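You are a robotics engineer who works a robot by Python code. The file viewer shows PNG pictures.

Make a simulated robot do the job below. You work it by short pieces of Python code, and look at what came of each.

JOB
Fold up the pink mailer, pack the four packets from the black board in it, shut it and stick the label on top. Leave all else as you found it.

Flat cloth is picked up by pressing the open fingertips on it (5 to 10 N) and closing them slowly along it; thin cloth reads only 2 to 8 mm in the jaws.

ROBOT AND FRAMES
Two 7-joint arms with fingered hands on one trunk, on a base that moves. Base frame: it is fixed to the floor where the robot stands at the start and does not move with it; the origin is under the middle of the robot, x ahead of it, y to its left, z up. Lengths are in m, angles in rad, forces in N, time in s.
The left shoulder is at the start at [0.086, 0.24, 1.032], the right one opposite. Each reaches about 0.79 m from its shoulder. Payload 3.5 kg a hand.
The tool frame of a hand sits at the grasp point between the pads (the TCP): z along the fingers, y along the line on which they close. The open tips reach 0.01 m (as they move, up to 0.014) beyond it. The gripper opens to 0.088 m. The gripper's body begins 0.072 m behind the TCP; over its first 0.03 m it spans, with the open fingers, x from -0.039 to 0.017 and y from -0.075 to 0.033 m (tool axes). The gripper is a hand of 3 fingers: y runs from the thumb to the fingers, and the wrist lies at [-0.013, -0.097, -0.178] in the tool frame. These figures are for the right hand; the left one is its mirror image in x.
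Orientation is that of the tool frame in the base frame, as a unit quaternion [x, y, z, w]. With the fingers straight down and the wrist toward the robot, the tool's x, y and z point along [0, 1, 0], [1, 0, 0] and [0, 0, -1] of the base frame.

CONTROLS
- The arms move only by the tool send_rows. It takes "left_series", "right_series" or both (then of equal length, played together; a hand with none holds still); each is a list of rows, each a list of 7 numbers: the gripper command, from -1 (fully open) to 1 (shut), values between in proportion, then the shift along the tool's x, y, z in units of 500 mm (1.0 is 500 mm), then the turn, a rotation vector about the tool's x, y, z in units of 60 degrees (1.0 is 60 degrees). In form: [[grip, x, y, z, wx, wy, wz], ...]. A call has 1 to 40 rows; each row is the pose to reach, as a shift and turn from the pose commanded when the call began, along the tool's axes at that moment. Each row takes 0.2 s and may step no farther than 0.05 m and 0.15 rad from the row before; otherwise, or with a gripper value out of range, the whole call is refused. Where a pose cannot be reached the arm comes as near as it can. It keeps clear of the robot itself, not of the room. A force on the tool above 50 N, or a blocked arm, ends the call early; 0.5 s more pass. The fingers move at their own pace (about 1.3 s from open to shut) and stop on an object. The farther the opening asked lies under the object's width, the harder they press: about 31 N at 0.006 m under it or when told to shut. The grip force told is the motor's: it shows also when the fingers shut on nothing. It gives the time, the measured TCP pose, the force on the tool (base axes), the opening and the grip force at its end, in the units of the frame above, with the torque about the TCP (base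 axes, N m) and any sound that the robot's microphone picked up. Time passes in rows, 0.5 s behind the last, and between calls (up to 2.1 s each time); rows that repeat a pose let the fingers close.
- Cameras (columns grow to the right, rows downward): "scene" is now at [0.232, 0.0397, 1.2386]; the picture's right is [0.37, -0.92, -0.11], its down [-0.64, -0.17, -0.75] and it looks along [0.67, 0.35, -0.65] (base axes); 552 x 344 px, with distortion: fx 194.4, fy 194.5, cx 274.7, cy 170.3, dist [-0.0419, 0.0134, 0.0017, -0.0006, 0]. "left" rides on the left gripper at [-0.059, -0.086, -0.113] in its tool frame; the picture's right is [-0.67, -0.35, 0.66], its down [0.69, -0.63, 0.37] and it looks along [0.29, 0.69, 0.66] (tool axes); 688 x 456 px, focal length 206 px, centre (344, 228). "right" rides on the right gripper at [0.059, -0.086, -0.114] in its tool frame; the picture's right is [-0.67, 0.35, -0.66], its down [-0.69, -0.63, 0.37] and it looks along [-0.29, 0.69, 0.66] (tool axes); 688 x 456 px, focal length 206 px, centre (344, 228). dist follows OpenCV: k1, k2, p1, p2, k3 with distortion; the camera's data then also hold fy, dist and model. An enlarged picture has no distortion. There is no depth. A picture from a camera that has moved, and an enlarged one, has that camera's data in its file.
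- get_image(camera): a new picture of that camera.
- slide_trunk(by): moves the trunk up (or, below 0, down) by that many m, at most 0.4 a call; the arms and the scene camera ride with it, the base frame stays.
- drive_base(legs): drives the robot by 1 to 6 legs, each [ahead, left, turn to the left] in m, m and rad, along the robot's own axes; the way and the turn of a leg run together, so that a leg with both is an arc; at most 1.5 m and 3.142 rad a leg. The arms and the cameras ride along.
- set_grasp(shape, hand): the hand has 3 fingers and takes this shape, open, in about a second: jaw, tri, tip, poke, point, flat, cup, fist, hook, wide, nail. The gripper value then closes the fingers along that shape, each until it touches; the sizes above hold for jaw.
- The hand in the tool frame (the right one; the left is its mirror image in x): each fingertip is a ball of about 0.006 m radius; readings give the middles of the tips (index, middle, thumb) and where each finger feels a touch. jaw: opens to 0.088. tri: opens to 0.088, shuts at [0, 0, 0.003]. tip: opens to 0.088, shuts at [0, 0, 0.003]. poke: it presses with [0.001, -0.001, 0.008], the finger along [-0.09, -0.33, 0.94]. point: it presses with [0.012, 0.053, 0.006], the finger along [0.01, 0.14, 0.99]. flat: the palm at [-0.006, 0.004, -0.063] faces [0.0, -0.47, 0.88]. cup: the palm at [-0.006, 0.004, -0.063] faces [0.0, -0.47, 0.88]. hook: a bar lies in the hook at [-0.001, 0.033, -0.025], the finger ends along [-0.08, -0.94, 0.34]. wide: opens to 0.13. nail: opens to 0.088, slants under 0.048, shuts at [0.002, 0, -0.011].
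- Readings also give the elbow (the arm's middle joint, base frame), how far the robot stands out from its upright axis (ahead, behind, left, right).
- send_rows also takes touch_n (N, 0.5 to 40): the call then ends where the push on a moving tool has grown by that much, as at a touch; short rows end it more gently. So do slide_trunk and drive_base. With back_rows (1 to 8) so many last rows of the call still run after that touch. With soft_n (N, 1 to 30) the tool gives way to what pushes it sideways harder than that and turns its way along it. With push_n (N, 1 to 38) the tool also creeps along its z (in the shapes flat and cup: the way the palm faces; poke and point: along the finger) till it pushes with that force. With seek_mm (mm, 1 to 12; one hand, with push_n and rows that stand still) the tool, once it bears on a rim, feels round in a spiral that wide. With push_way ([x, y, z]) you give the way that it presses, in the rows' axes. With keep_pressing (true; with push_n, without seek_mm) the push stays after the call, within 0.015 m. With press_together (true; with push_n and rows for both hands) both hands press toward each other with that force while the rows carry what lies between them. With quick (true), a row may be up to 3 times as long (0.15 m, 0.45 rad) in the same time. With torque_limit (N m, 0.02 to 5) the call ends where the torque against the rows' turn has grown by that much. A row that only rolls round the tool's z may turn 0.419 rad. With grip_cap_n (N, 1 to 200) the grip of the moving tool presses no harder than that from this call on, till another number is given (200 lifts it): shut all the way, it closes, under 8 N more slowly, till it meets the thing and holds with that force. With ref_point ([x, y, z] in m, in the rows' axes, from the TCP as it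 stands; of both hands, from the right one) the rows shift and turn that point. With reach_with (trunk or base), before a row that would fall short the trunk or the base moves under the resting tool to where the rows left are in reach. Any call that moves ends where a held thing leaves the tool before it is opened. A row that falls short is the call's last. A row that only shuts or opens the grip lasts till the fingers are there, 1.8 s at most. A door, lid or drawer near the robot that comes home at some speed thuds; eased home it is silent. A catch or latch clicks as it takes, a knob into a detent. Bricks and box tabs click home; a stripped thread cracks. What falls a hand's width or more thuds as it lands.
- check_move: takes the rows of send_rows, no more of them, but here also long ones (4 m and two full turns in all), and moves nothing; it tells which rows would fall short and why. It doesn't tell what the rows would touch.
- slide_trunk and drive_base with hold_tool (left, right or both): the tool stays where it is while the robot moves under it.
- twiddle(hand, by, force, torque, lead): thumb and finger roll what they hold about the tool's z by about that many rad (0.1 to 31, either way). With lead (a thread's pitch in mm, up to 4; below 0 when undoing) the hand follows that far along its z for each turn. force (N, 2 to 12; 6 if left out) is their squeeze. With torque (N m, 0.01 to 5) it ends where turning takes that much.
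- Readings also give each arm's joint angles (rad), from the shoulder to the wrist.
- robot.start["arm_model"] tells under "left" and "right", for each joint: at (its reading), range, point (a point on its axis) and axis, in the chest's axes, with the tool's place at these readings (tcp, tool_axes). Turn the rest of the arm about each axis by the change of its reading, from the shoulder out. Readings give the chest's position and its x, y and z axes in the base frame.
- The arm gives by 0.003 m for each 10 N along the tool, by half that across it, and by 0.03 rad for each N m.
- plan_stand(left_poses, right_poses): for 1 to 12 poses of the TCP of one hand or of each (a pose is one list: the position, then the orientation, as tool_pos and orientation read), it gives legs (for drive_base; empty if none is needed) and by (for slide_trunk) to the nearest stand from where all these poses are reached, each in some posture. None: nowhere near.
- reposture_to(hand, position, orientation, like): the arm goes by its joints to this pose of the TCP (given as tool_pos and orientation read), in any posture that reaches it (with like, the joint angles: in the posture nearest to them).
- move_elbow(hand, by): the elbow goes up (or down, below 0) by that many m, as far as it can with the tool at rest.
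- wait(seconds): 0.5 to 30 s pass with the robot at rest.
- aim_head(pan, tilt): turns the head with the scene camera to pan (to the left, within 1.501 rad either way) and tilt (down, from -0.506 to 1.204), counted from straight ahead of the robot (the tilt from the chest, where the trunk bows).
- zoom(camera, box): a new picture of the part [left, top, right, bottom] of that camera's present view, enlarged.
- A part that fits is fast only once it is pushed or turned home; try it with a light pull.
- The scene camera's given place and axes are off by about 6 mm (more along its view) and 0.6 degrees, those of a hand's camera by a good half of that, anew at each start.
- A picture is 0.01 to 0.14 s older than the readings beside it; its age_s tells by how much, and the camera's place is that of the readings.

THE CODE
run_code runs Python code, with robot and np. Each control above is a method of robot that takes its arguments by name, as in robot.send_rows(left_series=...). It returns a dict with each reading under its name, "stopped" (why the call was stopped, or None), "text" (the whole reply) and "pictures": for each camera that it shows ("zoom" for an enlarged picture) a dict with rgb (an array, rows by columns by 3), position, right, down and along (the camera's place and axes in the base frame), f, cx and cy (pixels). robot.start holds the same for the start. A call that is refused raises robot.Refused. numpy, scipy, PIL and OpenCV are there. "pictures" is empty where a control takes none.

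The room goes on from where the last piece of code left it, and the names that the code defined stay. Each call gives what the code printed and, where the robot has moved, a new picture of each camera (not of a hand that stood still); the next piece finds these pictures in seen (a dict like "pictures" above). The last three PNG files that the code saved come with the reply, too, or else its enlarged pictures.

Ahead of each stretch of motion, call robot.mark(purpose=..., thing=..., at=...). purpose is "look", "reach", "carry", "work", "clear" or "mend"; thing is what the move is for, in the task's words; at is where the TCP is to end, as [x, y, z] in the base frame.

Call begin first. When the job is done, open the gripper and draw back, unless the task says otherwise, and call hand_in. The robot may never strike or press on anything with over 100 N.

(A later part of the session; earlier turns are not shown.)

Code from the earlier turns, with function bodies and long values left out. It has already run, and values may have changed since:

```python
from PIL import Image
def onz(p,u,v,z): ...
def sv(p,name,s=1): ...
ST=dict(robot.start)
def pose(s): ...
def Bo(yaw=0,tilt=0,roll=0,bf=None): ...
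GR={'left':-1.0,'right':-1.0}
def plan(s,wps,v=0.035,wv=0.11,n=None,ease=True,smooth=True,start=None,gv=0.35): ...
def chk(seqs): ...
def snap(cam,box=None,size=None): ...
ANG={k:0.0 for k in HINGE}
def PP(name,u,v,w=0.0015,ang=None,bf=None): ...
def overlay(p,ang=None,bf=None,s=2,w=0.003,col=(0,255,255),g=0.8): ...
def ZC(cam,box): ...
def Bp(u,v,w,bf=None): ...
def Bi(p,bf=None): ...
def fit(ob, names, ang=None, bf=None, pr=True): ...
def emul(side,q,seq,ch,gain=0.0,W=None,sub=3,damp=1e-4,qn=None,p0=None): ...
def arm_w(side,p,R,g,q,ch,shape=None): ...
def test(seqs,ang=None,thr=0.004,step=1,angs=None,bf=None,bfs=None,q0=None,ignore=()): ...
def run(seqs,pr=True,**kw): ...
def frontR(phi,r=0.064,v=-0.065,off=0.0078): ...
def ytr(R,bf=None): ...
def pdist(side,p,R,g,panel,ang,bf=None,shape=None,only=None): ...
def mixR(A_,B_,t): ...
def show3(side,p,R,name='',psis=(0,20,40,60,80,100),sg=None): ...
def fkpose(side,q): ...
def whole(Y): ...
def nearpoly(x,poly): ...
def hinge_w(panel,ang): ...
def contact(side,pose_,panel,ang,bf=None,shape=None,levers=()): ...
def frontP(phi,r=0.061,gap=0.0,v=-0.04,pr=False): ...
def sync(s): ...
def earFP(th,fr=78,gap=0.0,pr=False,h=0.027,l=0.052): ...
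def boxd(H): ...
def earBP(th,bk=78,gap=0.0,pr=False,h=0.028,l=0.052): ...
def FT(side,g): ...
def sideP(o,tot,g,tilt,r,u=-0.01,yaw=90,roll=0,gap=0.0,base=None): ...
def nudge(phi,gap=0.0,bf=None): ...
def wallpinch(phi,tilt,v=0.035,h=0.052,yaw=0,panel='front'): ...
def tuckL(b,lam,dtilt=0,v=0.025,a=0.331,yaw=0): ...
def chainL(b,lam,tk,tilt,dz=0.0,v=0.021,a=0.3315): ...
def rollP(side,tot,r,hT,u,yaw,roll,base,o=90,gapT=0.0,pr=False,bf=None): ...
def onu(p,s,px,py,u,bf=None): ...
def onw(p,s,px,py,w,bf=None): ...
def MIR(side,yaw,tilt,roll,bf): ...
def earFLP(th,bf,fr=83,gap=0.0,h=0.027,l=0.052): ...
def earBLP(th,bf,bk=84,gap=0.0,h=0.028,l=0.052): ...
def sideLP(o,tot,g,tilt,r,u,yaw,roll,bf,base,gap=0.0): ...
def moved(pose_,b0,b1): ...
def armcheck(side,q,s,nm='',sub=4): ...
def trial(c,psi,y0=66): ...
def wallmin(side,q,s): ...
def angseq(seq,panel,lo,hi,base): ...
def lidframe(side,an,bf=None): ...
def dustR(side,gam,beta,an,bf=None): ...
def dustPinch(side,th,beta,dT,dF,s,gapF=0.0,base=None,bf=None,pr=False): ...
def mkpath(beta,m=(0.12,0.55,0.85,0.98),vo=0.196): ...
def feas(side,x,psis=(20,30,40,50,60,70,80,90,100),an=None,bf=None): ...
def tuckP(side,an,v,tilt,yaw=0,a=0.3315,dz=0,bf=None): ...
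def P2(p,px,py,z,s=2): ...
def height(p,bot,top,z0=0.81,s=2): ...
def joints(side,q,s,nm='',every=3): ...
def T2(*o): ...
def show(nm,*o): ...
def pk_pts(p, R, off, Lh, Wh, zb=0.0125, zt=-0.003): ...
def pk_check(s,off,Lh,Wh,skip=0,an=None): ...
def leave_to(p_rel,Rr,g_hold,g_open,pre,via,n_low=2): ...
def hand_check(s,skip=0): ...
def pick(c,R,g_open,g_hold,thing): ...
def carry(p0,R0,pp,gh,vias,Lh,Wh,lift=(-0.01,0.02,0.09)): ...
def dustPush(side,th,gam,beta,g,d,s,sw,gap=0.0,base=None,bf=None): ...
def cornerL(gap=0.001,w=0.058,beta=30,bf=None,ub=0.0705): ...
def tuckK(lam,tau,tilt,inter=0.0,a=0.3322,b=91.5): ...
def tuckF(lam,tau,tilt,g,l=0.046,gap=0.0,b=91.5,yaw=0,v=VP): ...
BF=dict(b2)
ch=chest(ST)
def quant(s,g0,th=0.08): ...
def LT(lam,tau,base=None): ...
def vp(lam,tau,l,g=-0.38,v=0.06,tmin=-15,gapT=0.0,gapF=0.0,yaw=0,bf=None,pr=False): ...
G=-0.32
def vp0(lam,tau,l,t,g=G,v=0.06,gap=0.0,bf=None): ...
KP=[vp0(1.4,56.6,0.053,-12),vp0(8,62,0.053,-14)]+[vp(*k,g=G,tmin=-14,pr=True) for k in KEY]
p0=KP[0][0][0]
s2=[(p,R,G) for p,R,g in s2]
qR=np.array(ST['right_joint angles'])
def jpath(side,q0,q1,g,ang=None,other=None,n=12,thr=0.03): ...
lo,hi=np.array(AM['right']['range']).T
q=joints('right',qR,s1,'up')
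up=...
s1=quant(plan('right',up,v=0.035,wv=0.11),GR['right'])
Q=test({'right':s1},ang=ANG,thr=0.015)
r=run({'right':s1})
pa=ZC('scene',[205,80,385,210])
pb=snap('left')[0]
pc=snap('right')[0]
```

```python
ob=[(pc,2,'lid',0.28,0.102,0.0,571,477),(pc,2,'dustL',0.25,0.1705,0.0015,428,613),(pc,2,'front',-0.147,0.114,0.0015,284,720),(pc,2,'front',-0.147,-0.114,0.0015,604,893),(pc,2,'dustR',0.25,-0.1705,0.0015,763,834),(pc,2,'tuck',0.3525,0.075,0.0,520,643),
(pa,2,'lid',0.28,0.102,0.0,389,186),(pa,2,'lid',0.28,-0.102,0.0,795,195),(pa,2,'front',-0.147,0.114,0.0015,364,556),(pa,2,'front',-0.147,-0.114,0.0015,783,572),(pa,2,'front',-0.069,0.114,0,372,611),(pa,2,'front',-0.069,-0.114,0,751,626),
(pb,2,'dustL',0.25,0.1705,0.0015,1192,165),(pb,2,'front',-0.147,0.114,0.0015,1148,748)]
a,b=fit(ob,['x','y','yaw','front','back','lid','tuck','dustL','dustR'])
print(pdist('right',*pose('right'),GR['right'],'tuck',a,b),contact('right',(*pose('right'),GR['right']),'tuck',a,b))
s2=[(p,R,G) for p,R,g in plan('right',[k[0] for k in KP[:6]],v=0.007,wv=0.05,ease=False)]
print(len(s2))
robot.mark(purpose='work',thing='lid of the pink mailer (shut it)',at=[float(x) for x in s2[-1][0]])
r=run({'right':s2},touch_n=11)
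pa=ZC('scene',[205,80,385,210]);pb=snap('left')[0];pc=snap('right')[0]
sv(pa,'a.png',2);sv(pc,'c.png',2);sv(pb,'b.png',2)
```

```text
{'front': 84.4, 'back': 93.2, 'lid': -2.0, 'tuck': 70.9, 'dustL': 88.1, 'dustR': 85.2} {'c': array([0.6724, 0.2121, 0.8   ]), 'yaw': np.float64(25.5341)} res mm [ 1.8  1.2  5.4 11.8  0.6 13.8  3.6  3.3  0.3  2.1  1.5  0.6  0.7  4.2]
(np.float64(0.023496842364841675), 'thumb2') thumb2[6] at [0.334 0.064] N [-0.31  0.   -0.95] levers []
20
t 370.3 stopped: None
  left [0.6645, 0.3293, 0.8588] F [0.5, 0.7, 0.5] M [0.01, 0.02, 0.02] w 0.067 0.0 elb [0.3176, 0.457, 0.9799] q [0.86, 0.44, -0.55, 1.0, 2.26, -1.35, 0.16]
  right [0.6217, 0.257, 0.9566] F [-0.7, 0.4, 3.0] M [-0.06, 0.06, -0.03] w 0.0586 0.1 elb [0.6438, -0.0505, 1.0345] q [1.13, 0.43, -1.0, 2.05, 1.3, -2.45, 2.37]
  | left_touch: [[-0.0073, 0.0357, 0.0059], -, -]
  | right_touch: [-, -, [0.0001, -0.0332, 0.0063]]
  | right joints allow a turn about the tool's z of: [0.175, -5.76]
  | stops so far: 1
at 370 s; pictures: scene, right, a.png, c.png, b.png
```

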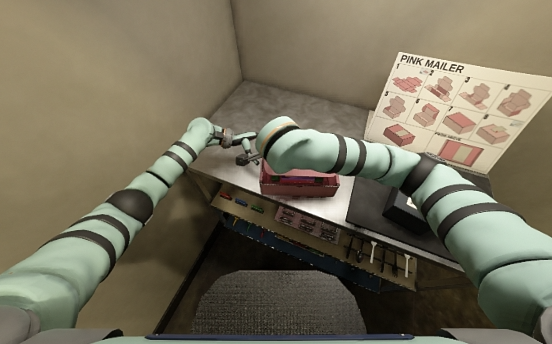

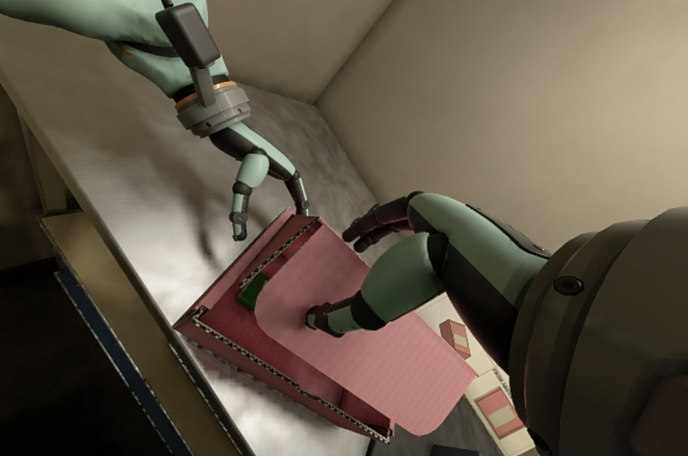

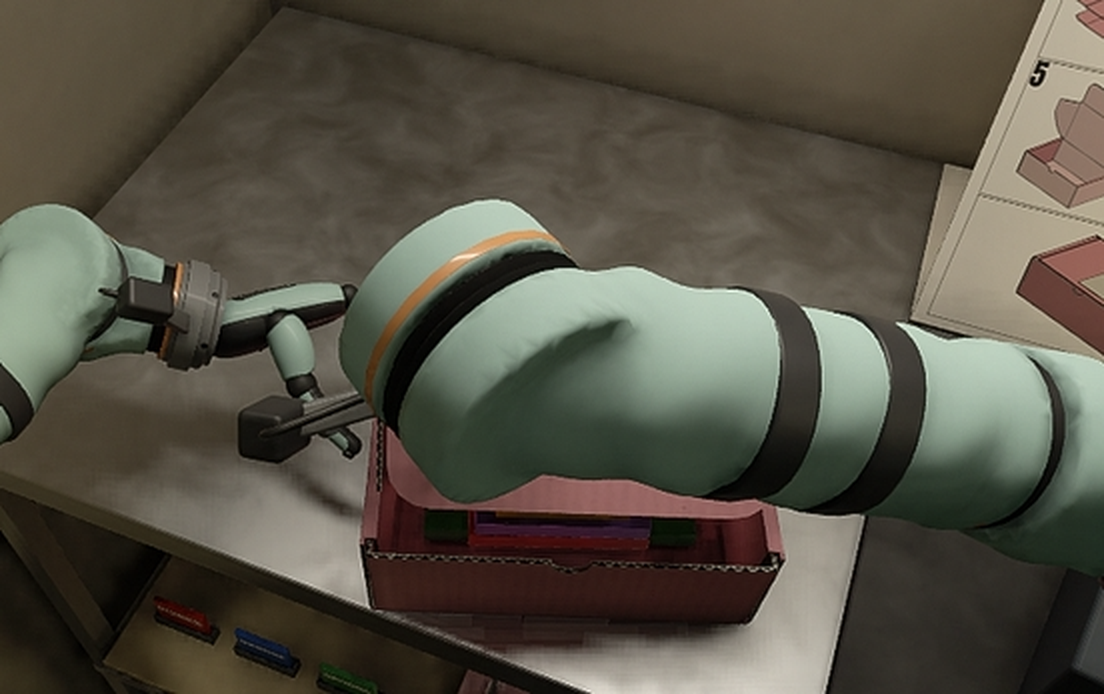

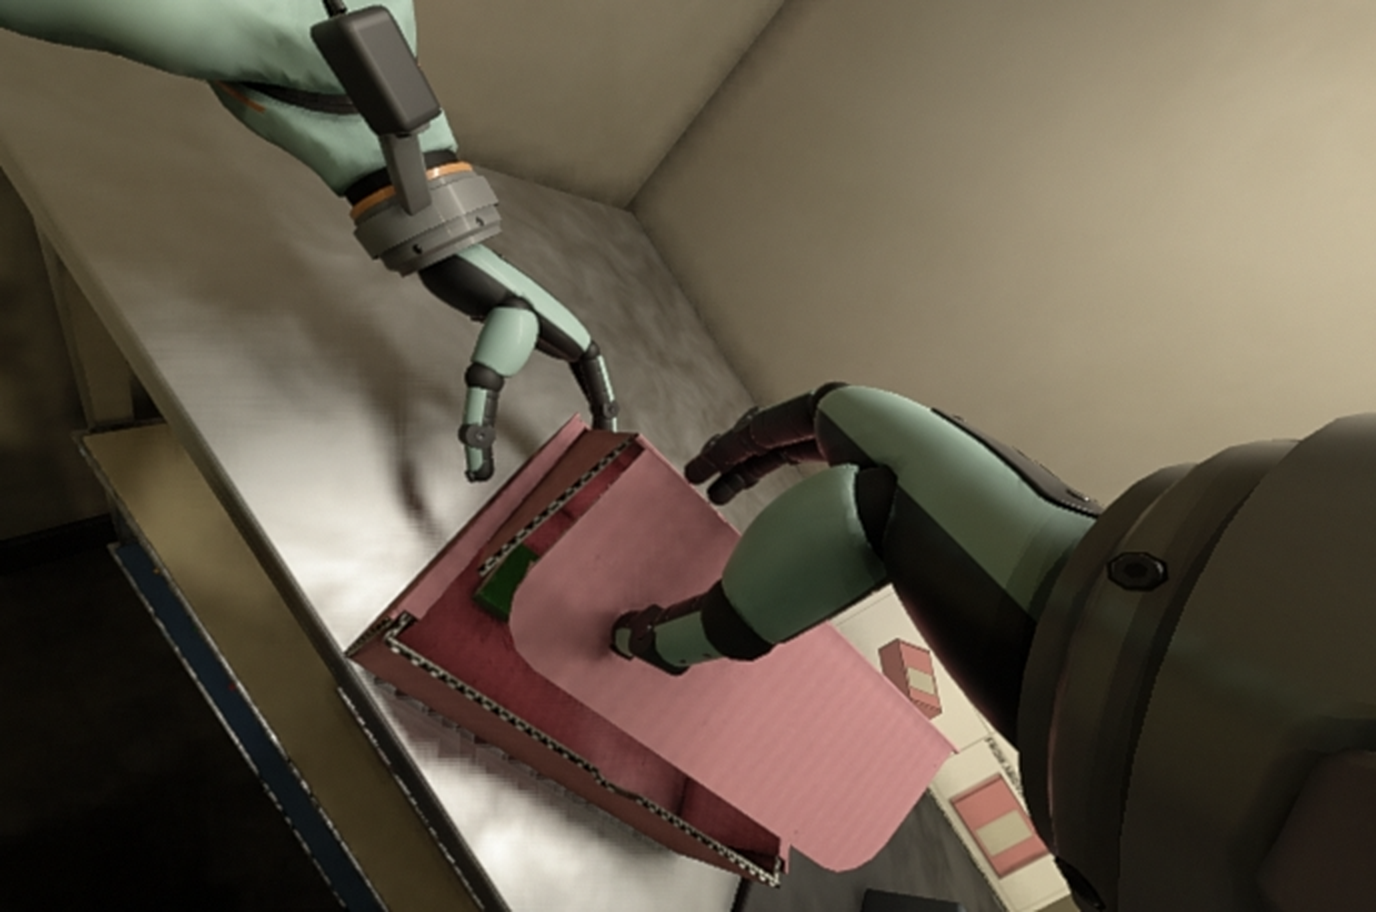

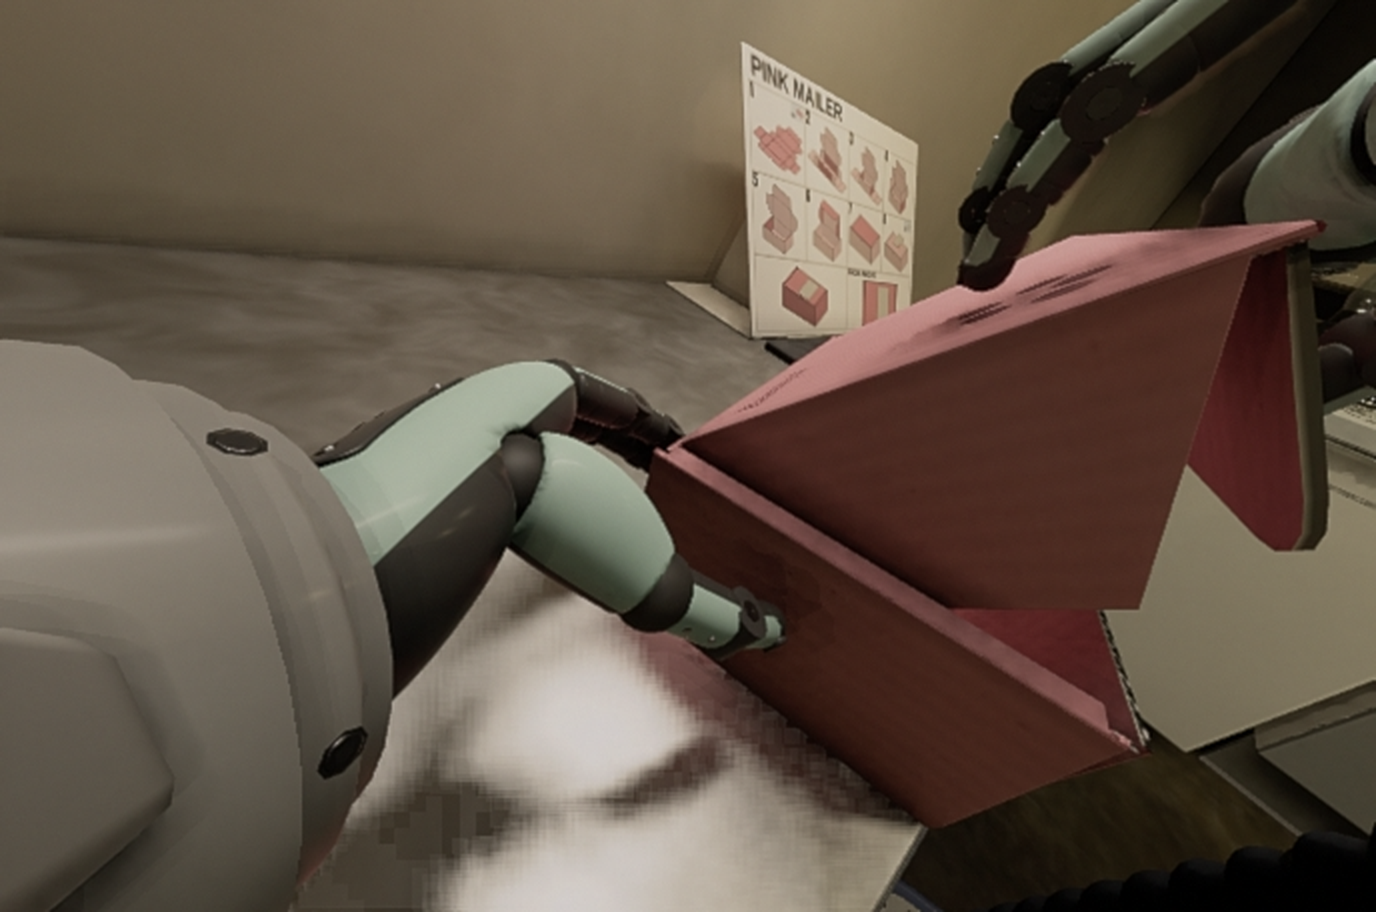

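```python
ob=[(pc,2,'lid',0.28,0.102,0.0,639,434),(pc,2,'lid',0.28,-0.102,0.0,955,752),(pc,2,'dustL',0.25,0.1705,0.0015,481,575),(pc,2,'front',-0.147,0.114,0.0015,388,640),(pc,2,'front',-0.147,-0.114,0.0015,777,885),(pc,2,'front',-0.069,0.114,0,346,654),
(pa,2,'front',-0.147,0.114,0.0015,364,556),(pa,2,'front',-0.147,-0.114,0.0015,783,572),(pa,2,'front',-0.069,0.114,0,372,611),(pa,2,'front',-0.069,-0.114,0,751,624),
(pb,2,'dustL',0.25,0.1705,0.0015,1139,608),(pb,2,'front',-0.147,0.114,0.0015,1148,748),(pb,2,'lid',0.28,0.102,0.0,1316,221),(pb,2,'tuck',0.346,0.091,0.0015,1312,547),(pc,2,'tuck',0.346,-0.091,0.0,850,868),(pc,2,'tuck',0.346,0.091,0.0,516,648)]
a,b=fit(ob,['x','y','yaw','front','back','lid','tuck','dustL'],LT(41,96))
P=(*pose('right'),GR['right'])
print(pdist('right',*P,'tuck',a,b),contact('right',P,'tuck',a,b),pdist('right',*P,'lid',a,b,only=('index','middle')))
print('tip',Bi(PP('tuck',0.3525,0,0,a,b),b).round(4),'front top',Bi(PP('front',-0.147,0.05,0.003,a,b),b).round(4))
Image.fromarray(overlay(pa,a,b,w=0)).save('a.png');Image.fromarray(overlay(pc,a,b,w=0)).save('c.png');Image.fromarray(overlay(pb,a,b,w=0)).save('b.png')
```

```text
{'front': 84.7, 'back': 92.8, 'lid': 40.2, 'tuck': 92.3, 'dustL': 88.0} {'c': array([0.6721, 0.2128, 0.8   ]), 'yaw': np.float64(25.6317)} res mm [1.5 2.8 0.6 4.  6.8 1.8 1.5 2.6 1.4 1.2 1.2 4.5 2.1 2.8 3.9 6.4]
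(np.float64(-0.001029219835284088), 'thumb2') thumb2[6] at [0.324 0.062] N [ 0.71  0.   -0.7 ] levers [] (np.float64(0.005186453618393224), 'index2')
tip [-0.0779  0.      0.1262] front top [-0.0748  0.05    0.0793]
at 370 s; pictures: a.png, c.png, b.png
```

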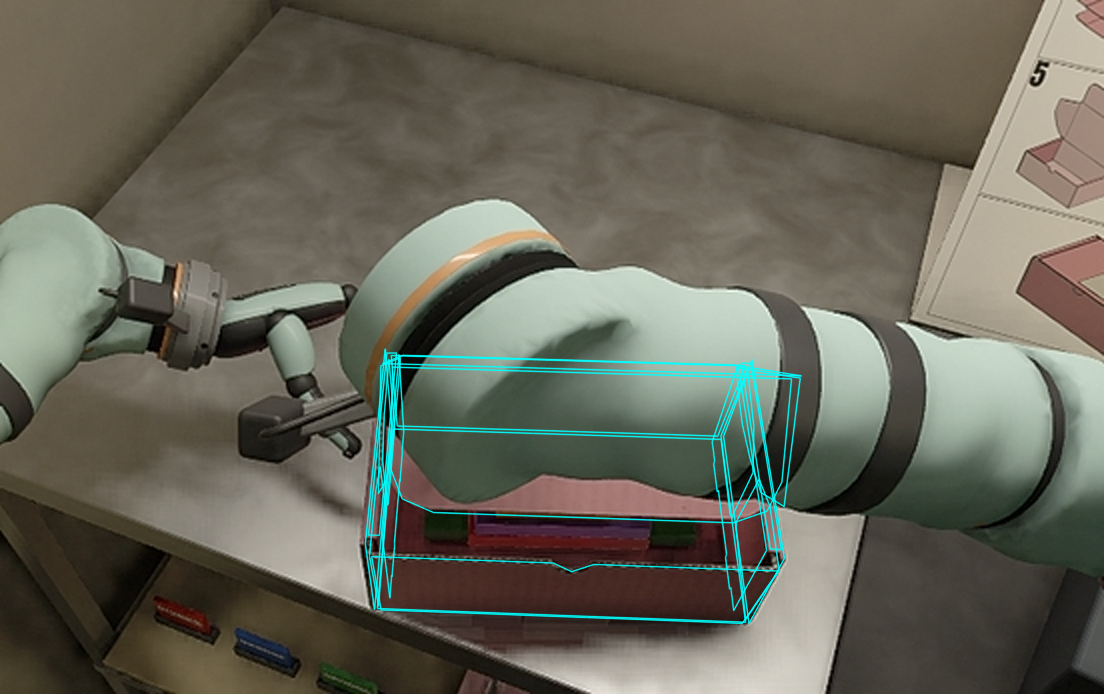

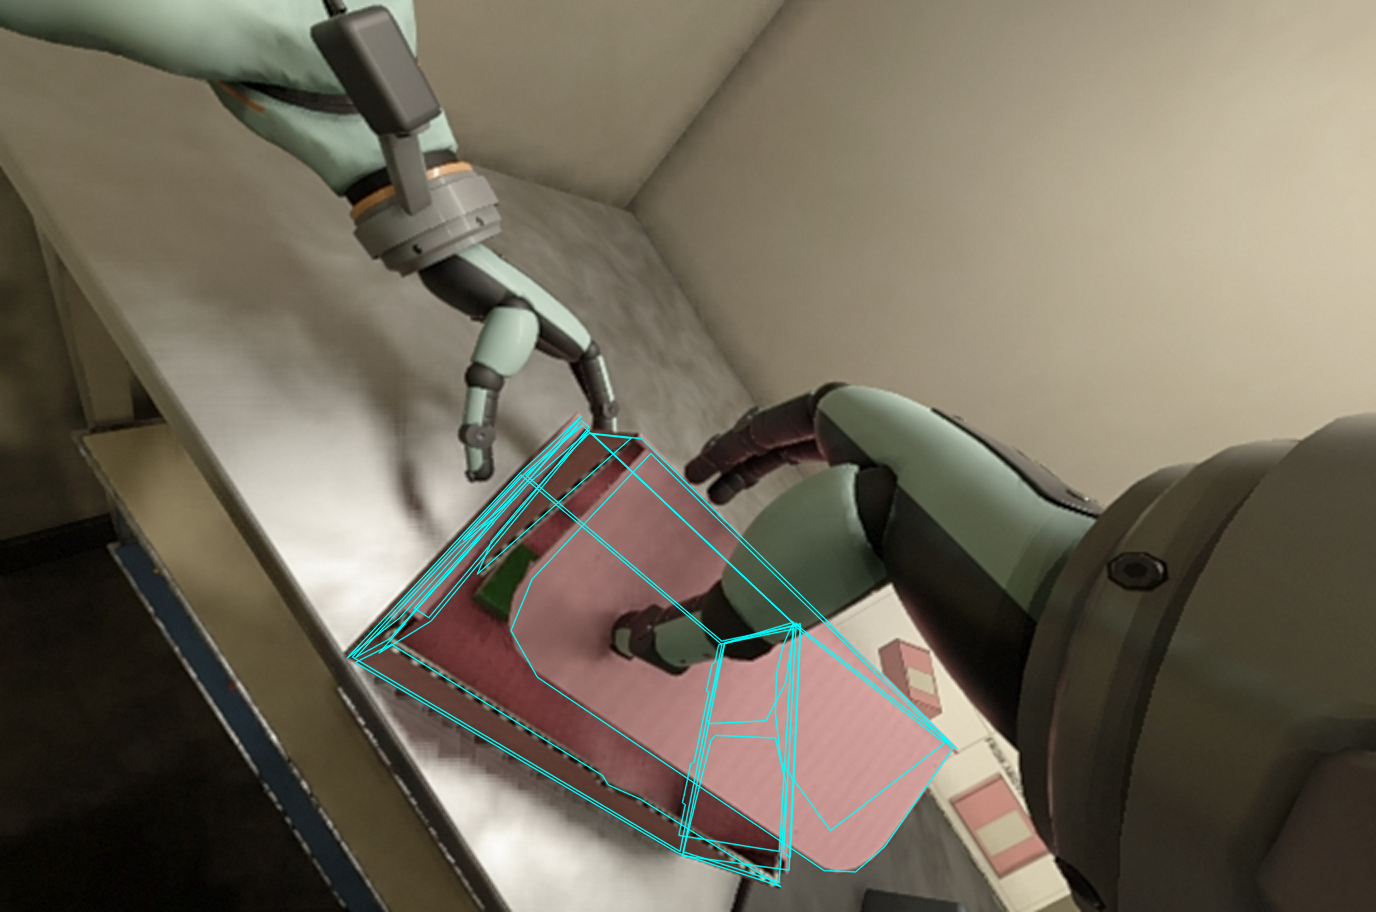

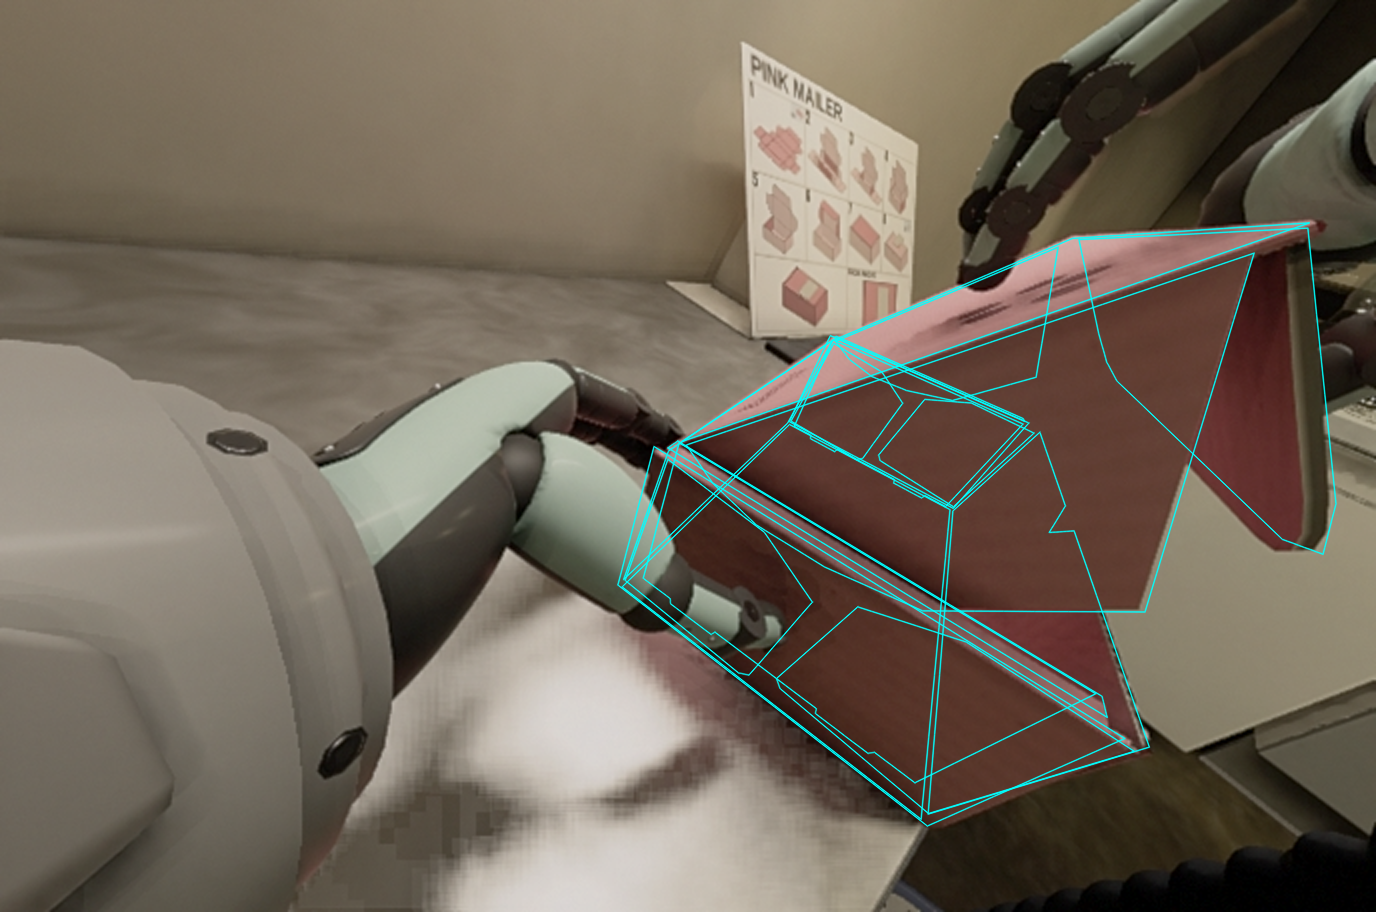

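```python
ANG.update(a);BF.update(b)
K2=[vp(*k,g=G,v=0.062,gapT=-0.0015,gapF=gf,pr=True) for k,gf in [((49,100,0.0435),0.002),((55,106,0.043),0.0005),((60,108,0.042),0.0),((67,107,0.041),0.0)]]
s=[(p,R,G) for p,R,g in plan('right',[k[0] for k in K2[:2]],v=0.006,wv=0.05,ease=False)]
joints('right',ST['right_joint angles'],s+[k[0] for k in K2[2:]],'close')
r=run({'right':s},touch_n=9)
pa=ZC('scene',[225,120,365,210]);pb=snap('left')[0];pc=snap('right')[0]
sv(pa,'a.png',2);sv(pc,'c.png',2);sv(pb,'b.png',2)
```

```text
49 100 tilt 9.5 gapF 0.002 tcp [-0.028  0.062  0.14 ] thumb [-0.063  0.062  0.132] tip [-0.074  0.     0.105] 
      thumb2[6] at [0.323 0.062] N [ 0.86  0.   -0.52] levers [] | index2[6] at [0.233 0.067] N [-0.66  0.   -0.75] levers []
55 106 tilt 12.5 gapF 0.0005 tcp [-0.029  0.062  0.126] thumb [-0.063  0.062  0.117] tip [-0.069 -0.     0.087] 
      thumb2[6] at [0.323 0.062] N [ 0.95  0.   -0.33] levers [] | index2[6] at [0.226 0.067] N [-0.57  0.   -0.82] levers []
60 108 tilt 15.5 gapF 0.0 tcp [-0.031  0.062  0.117] thumb [-0.065  0.062  0.106] tip [-0.067  0.     0.075] 
      thumb2[6] at [0.322 0.062] N [ 0.98  0.   -0.21] levers [] | index2[6] at [0.223 0.067] N [-0.5   0.   -0.87] levers []
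67 107 tilt 21.5 gapF 0.0 tcp [-0.035  0.062  0.105] thumb [-0.068  0.062  0.091] tip [-0.067  0.     0.059] 
      thumb2[6] at [0.321 0.062] N [ 0.99  0.   -0.1 ] levers [] | index2[6] at [0.223 0.067] N [-0.39  0.   -0.92] levers []
close n 7 end [ 1.05  0.44 -1.26  2.06  0.81 -2.28  2.38] elb [ 0.63 -0.07  1.01] margin 0.46 j 4 dq 0.15 {'dispenser': 57, 'label': 67, 'board': 118, 'card': 236}
t 371.8 stopped: None
  left [0.6646, 0.3292, 0.859] F [0.3, -0.1, 0.5] M [-0.01, 0.02, 0.02] w 0.0666 0.1 elb [0.3173, 0.4557, 0.9783] q [0.86, 0.44, -0.55, 1.0, 2.26, -1.35, 0.16]
  right [0.6166, 0.2554, 0.9269] F [-2.2, -1.2, 3.5] M [-0.05, 0.08, 0.0] w 0.0586 0.0 elb [0.6369, -0.0595, 1.02] q [1.08, 0.44, -1.11, 2.06, 1.08, -2.36, 2.34]
  | left_touch: [[-0.0055, 0.0361, 0.0058], -, -]
  | right_touch: [[0.0052, 0.0312, 0.0072], -, [-0.0006, -0.0314, 0.0042]]
  | right joints allow a turn about the tool's z of: [0.349, -5.76]
  | stops so far: 1
at 372 s; pictures: scene, right, a.png, c.png, b.png
```

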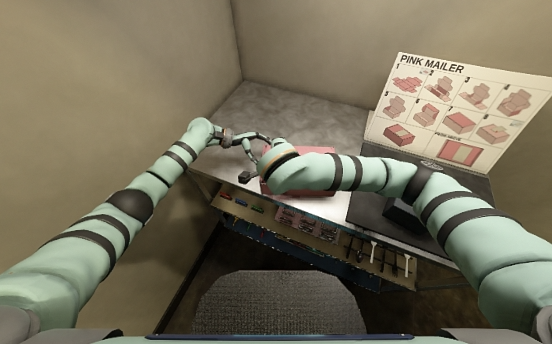

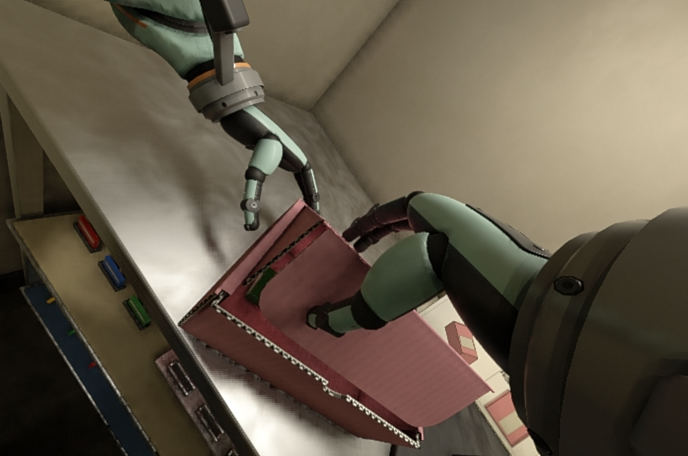

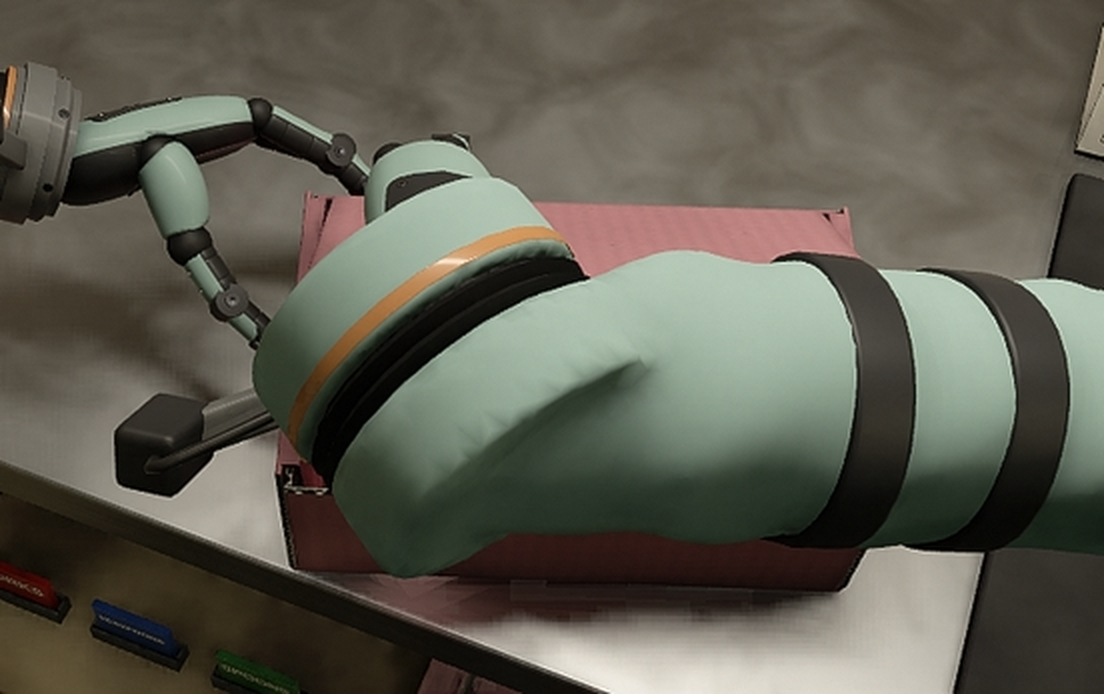

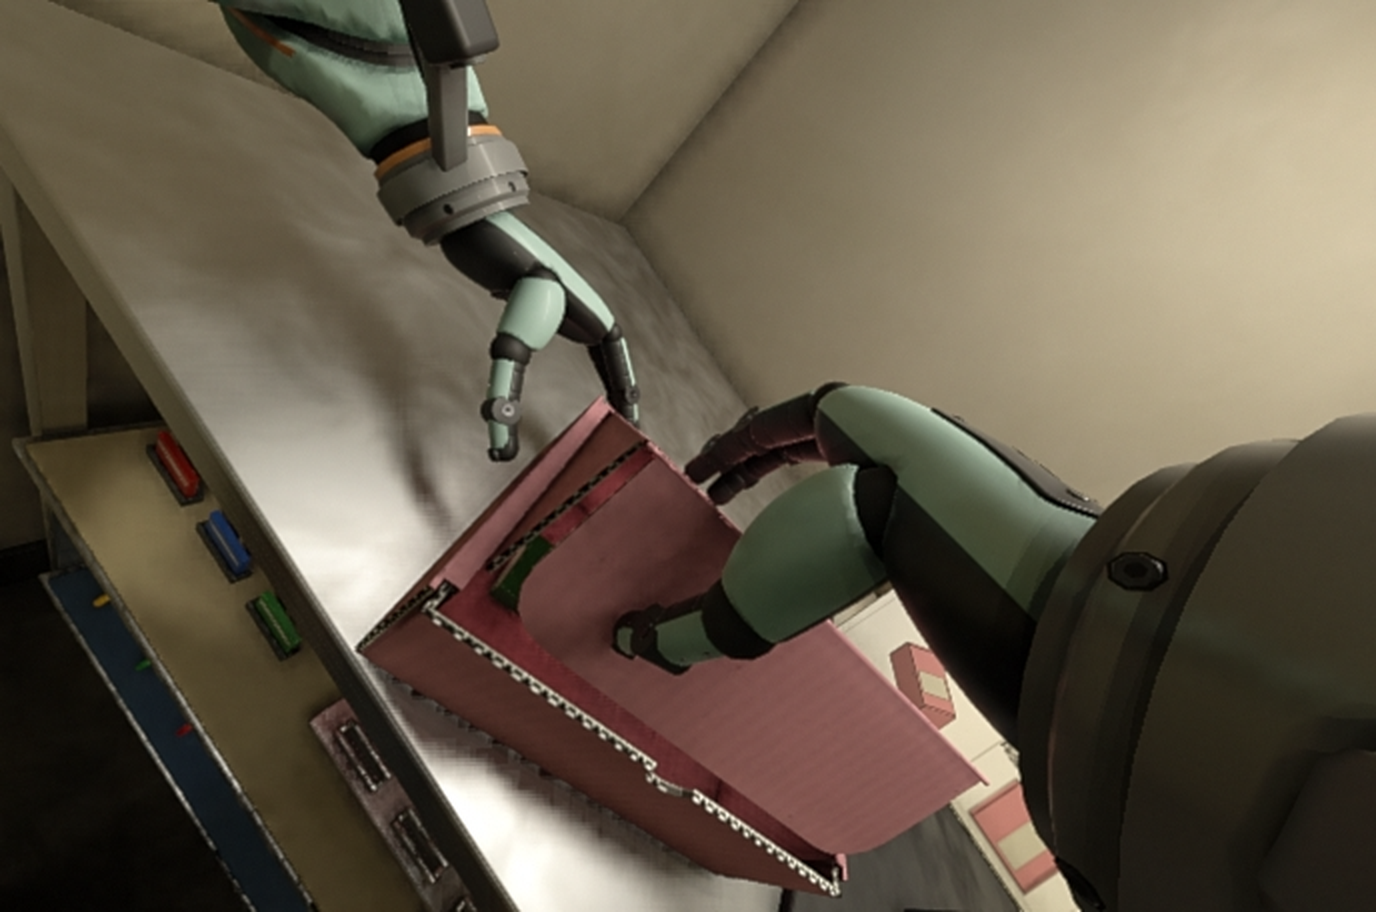

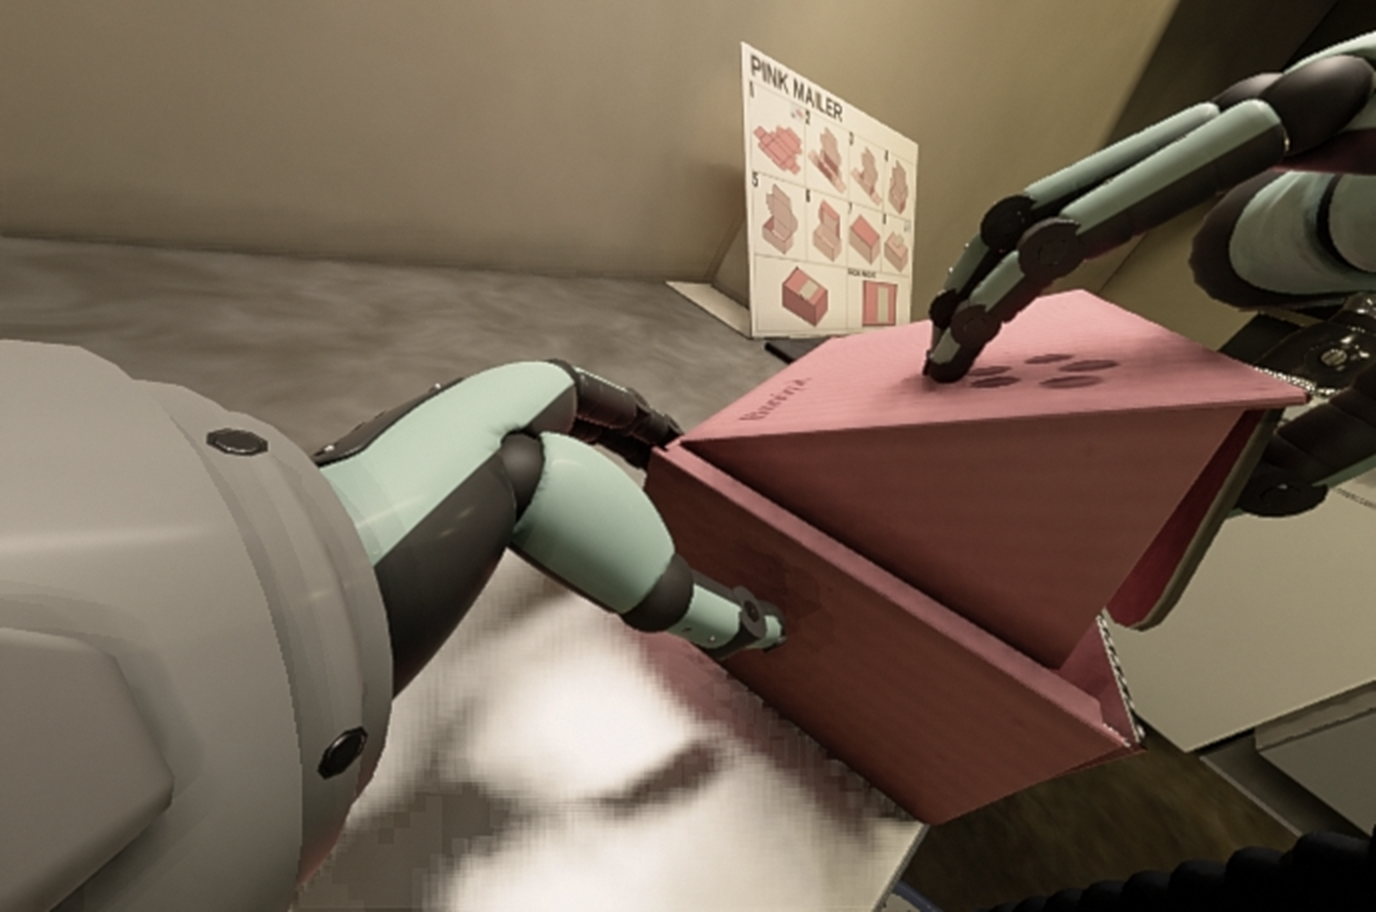

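```python
ob=[(pc,2,'lid',0.28,0.102,0.0,646,439),(pc,2,'lid',0.28,-0.102,0.0,986,783),(pc,2,'dustL',0.25,0.1705,0.0015,490,566),(pc,2,'front',-0.147,0.114,0.0015,426,606),(pc,2,'front',-0.147,-0.114,0.0015,838,894),(pc,2,'front',-0.069,0.114,0,358,650),
(pa,2,'front',-0.147,0.114,0.0015,286,490),(pa,2,'front',-0.069,0.114,0,296,569),(pa,2,'front',-0.069,-0.114,0,840,591),(pa,2,'back',0.1465,0.114,0,305,193),(pa,2,'back',0.1465,-0.114,0,848,208),
(pb,2,'dustL',0.25,0.1705,0.0015,1059,668),(pb,2,'front',-0.147,0.114,0.0015,1141,744),(pb,2,'lid',0.28,0.102,0.0,1309,396),(pb,2,'tuck',0.3525,0.075,0.0,1141,629),(pc,2,'tuck',0.3525,-0.075,0.0,820,849),(pc,2,'tuck',0.3525,0.075,0.0,545,655)]
a,b=fit(ob,['x','y','yaw','front','back','lid','tuck','dustL'],LT(55,106))
P=(*pose('right'),GR['right'])
print(pdist('right',*P,'tuck',a,b),contact('right',P,'tuck',a,b),pdist('right',*P,'lid',a,b,only=('index','middle')))
print('tip',Bi(PP('tuck',0.3525,0,0,a,b),b).round(4),'front top',Bi(PP('front',-0.147,0.05,0.003,a,b),b).round(4))
Image.fromarray(overlay(pc,a,b,w=0)).save('c.png');Image.fromarray(overlay(pb,a,b,w=0)).save('b.png')
z=ZC('left',[510,270,630,390]);sv(z,'z.png',1)
```

```text
{'front': 84.5, 'back': 92.5, 'lid': 52.4, 'tuck': 99.1, 'dustL': 87.4} {'c': array([0.6736, 0.2124, 0.8   ]), 'yaw': np.float64(25.5236)} res mm [1.9 3.7 2.2 2.6 4.2 0.7 2.1 0.2 1.4 3.4 2.8 1.  4.1 5.4 6.9 6.  3.3]
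(np.float64(-0.002992075453441909), 'thumb2') thumb2[6] at [0.324 0.063] N [ 0.9   0.   -0.44] levers [] (np.float64(-0.0013234398991703884), 'index2')
tip [-0.0767  0.      0.0912] front top [-0.075   0.05    0.0793]
at 372 s; pictures: c.png, b.png, z.png
```

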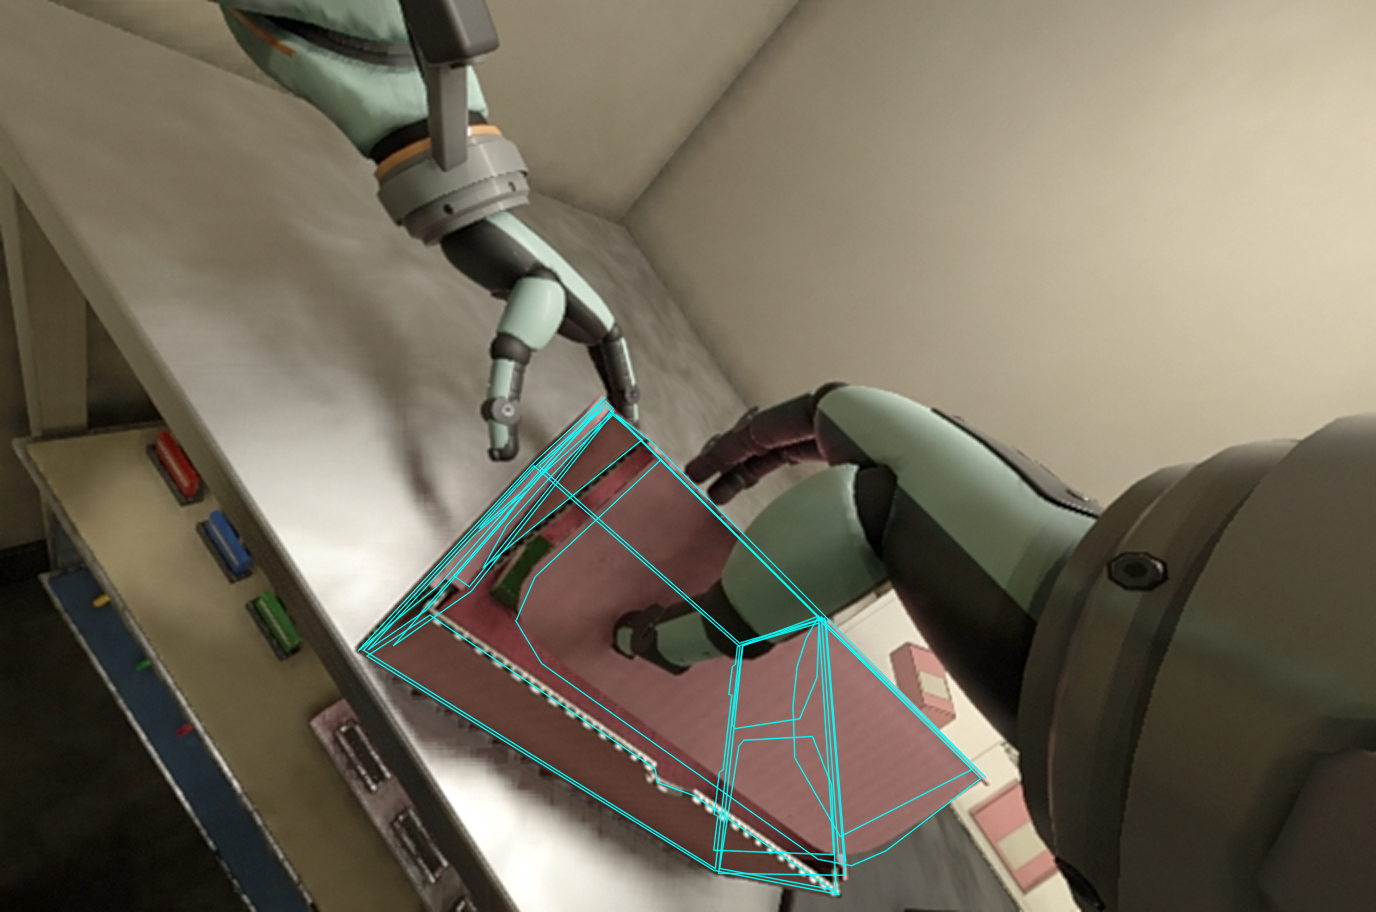

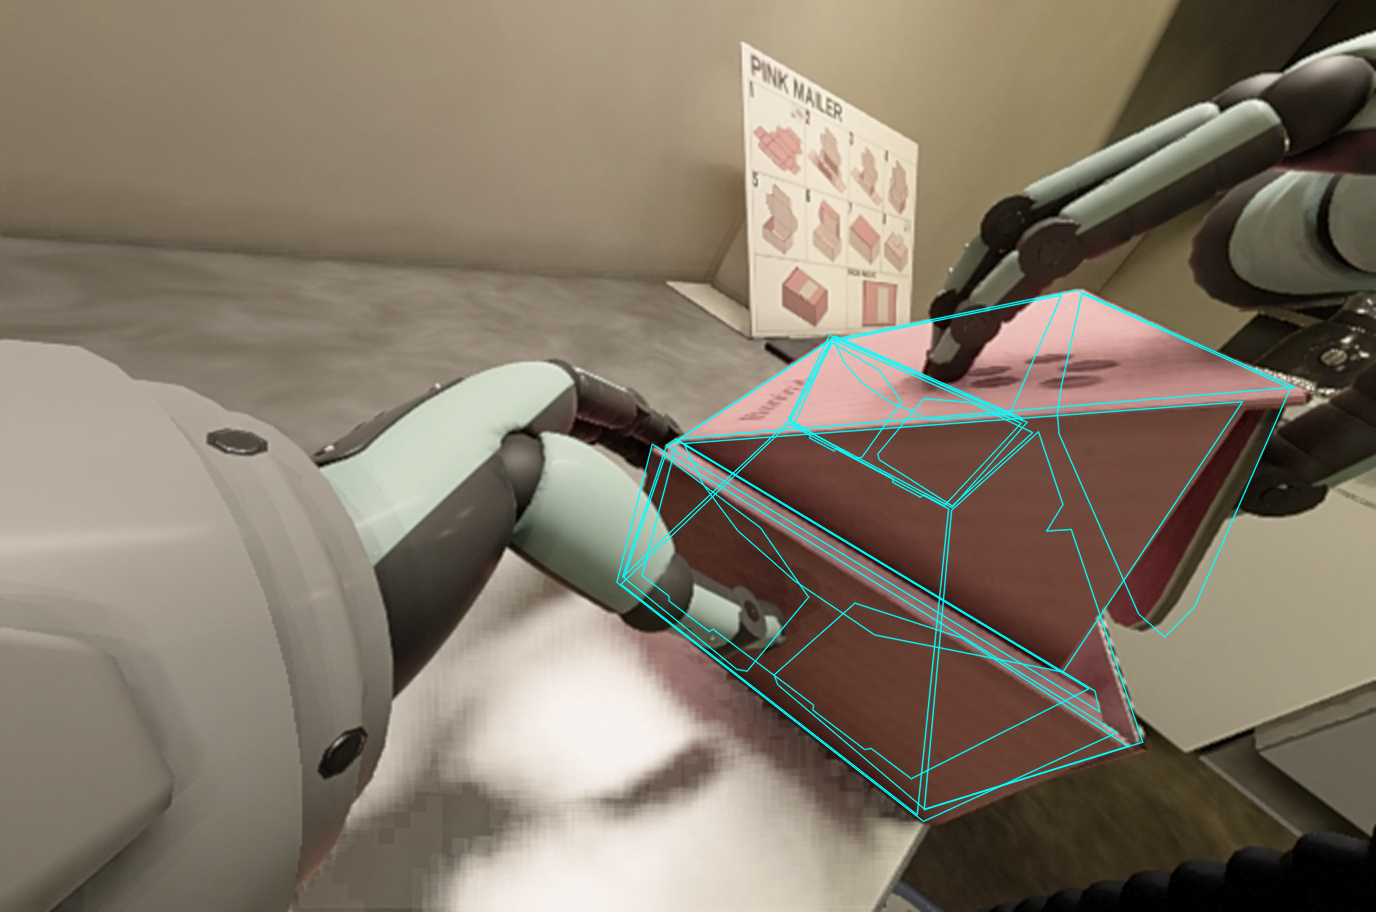

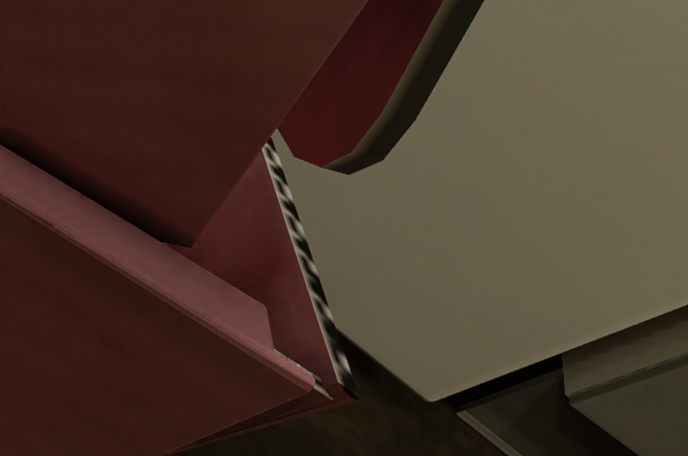

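```python
zr=ZC('right',[270,320,390,400]);sv(zr,'z.png',2)
def line2(p,px,py,s=1):
    X=onz(p,(px+.5)/s-.5,(py+.5)/s-.5,0.88);c=Bi(p['position'],b)[[0,2]];d=Bi(X,b)[[0,2]]-c;return c,d/np.linalg.norm(d)
def isect(l1,l2):
    t=np.linalg.solve(np.c_[l1[1],-l2[1]],l2[0]-l1[0]);return l1[0]+t[0]*l1[1]
for nm,q in [('tuck in',(294,155)),('tuck in',(279,131)),('wall in',(262,146)),('wall in',(310,295)),('wall out',(274,138)),('wall out',(327,300))]:
    c,d=line2(z,*q);print(nm,c.round(3),d.round(4),np.degrees(np.arctan2(d[1],d[0])).round(2))
```

```text
tuck in [0.014 0.162] [-0.7582 -0.6521] -139.3
tuck in [0.014 0.162] [-0.7541 -0.6567] -138.95
wall in [0.014 0.162] [-0.7393 -0.6733] -137.68
wall in [0.014 0.162] [-0.7389 -0.6738] -137.64
wall out [0.014 0.162] [-0.7492 -0.6623] -138.52
wall out [0.014 0.162] [-0.7474 -0.6644] -138.36
at 372 s; pictures: z.png
```

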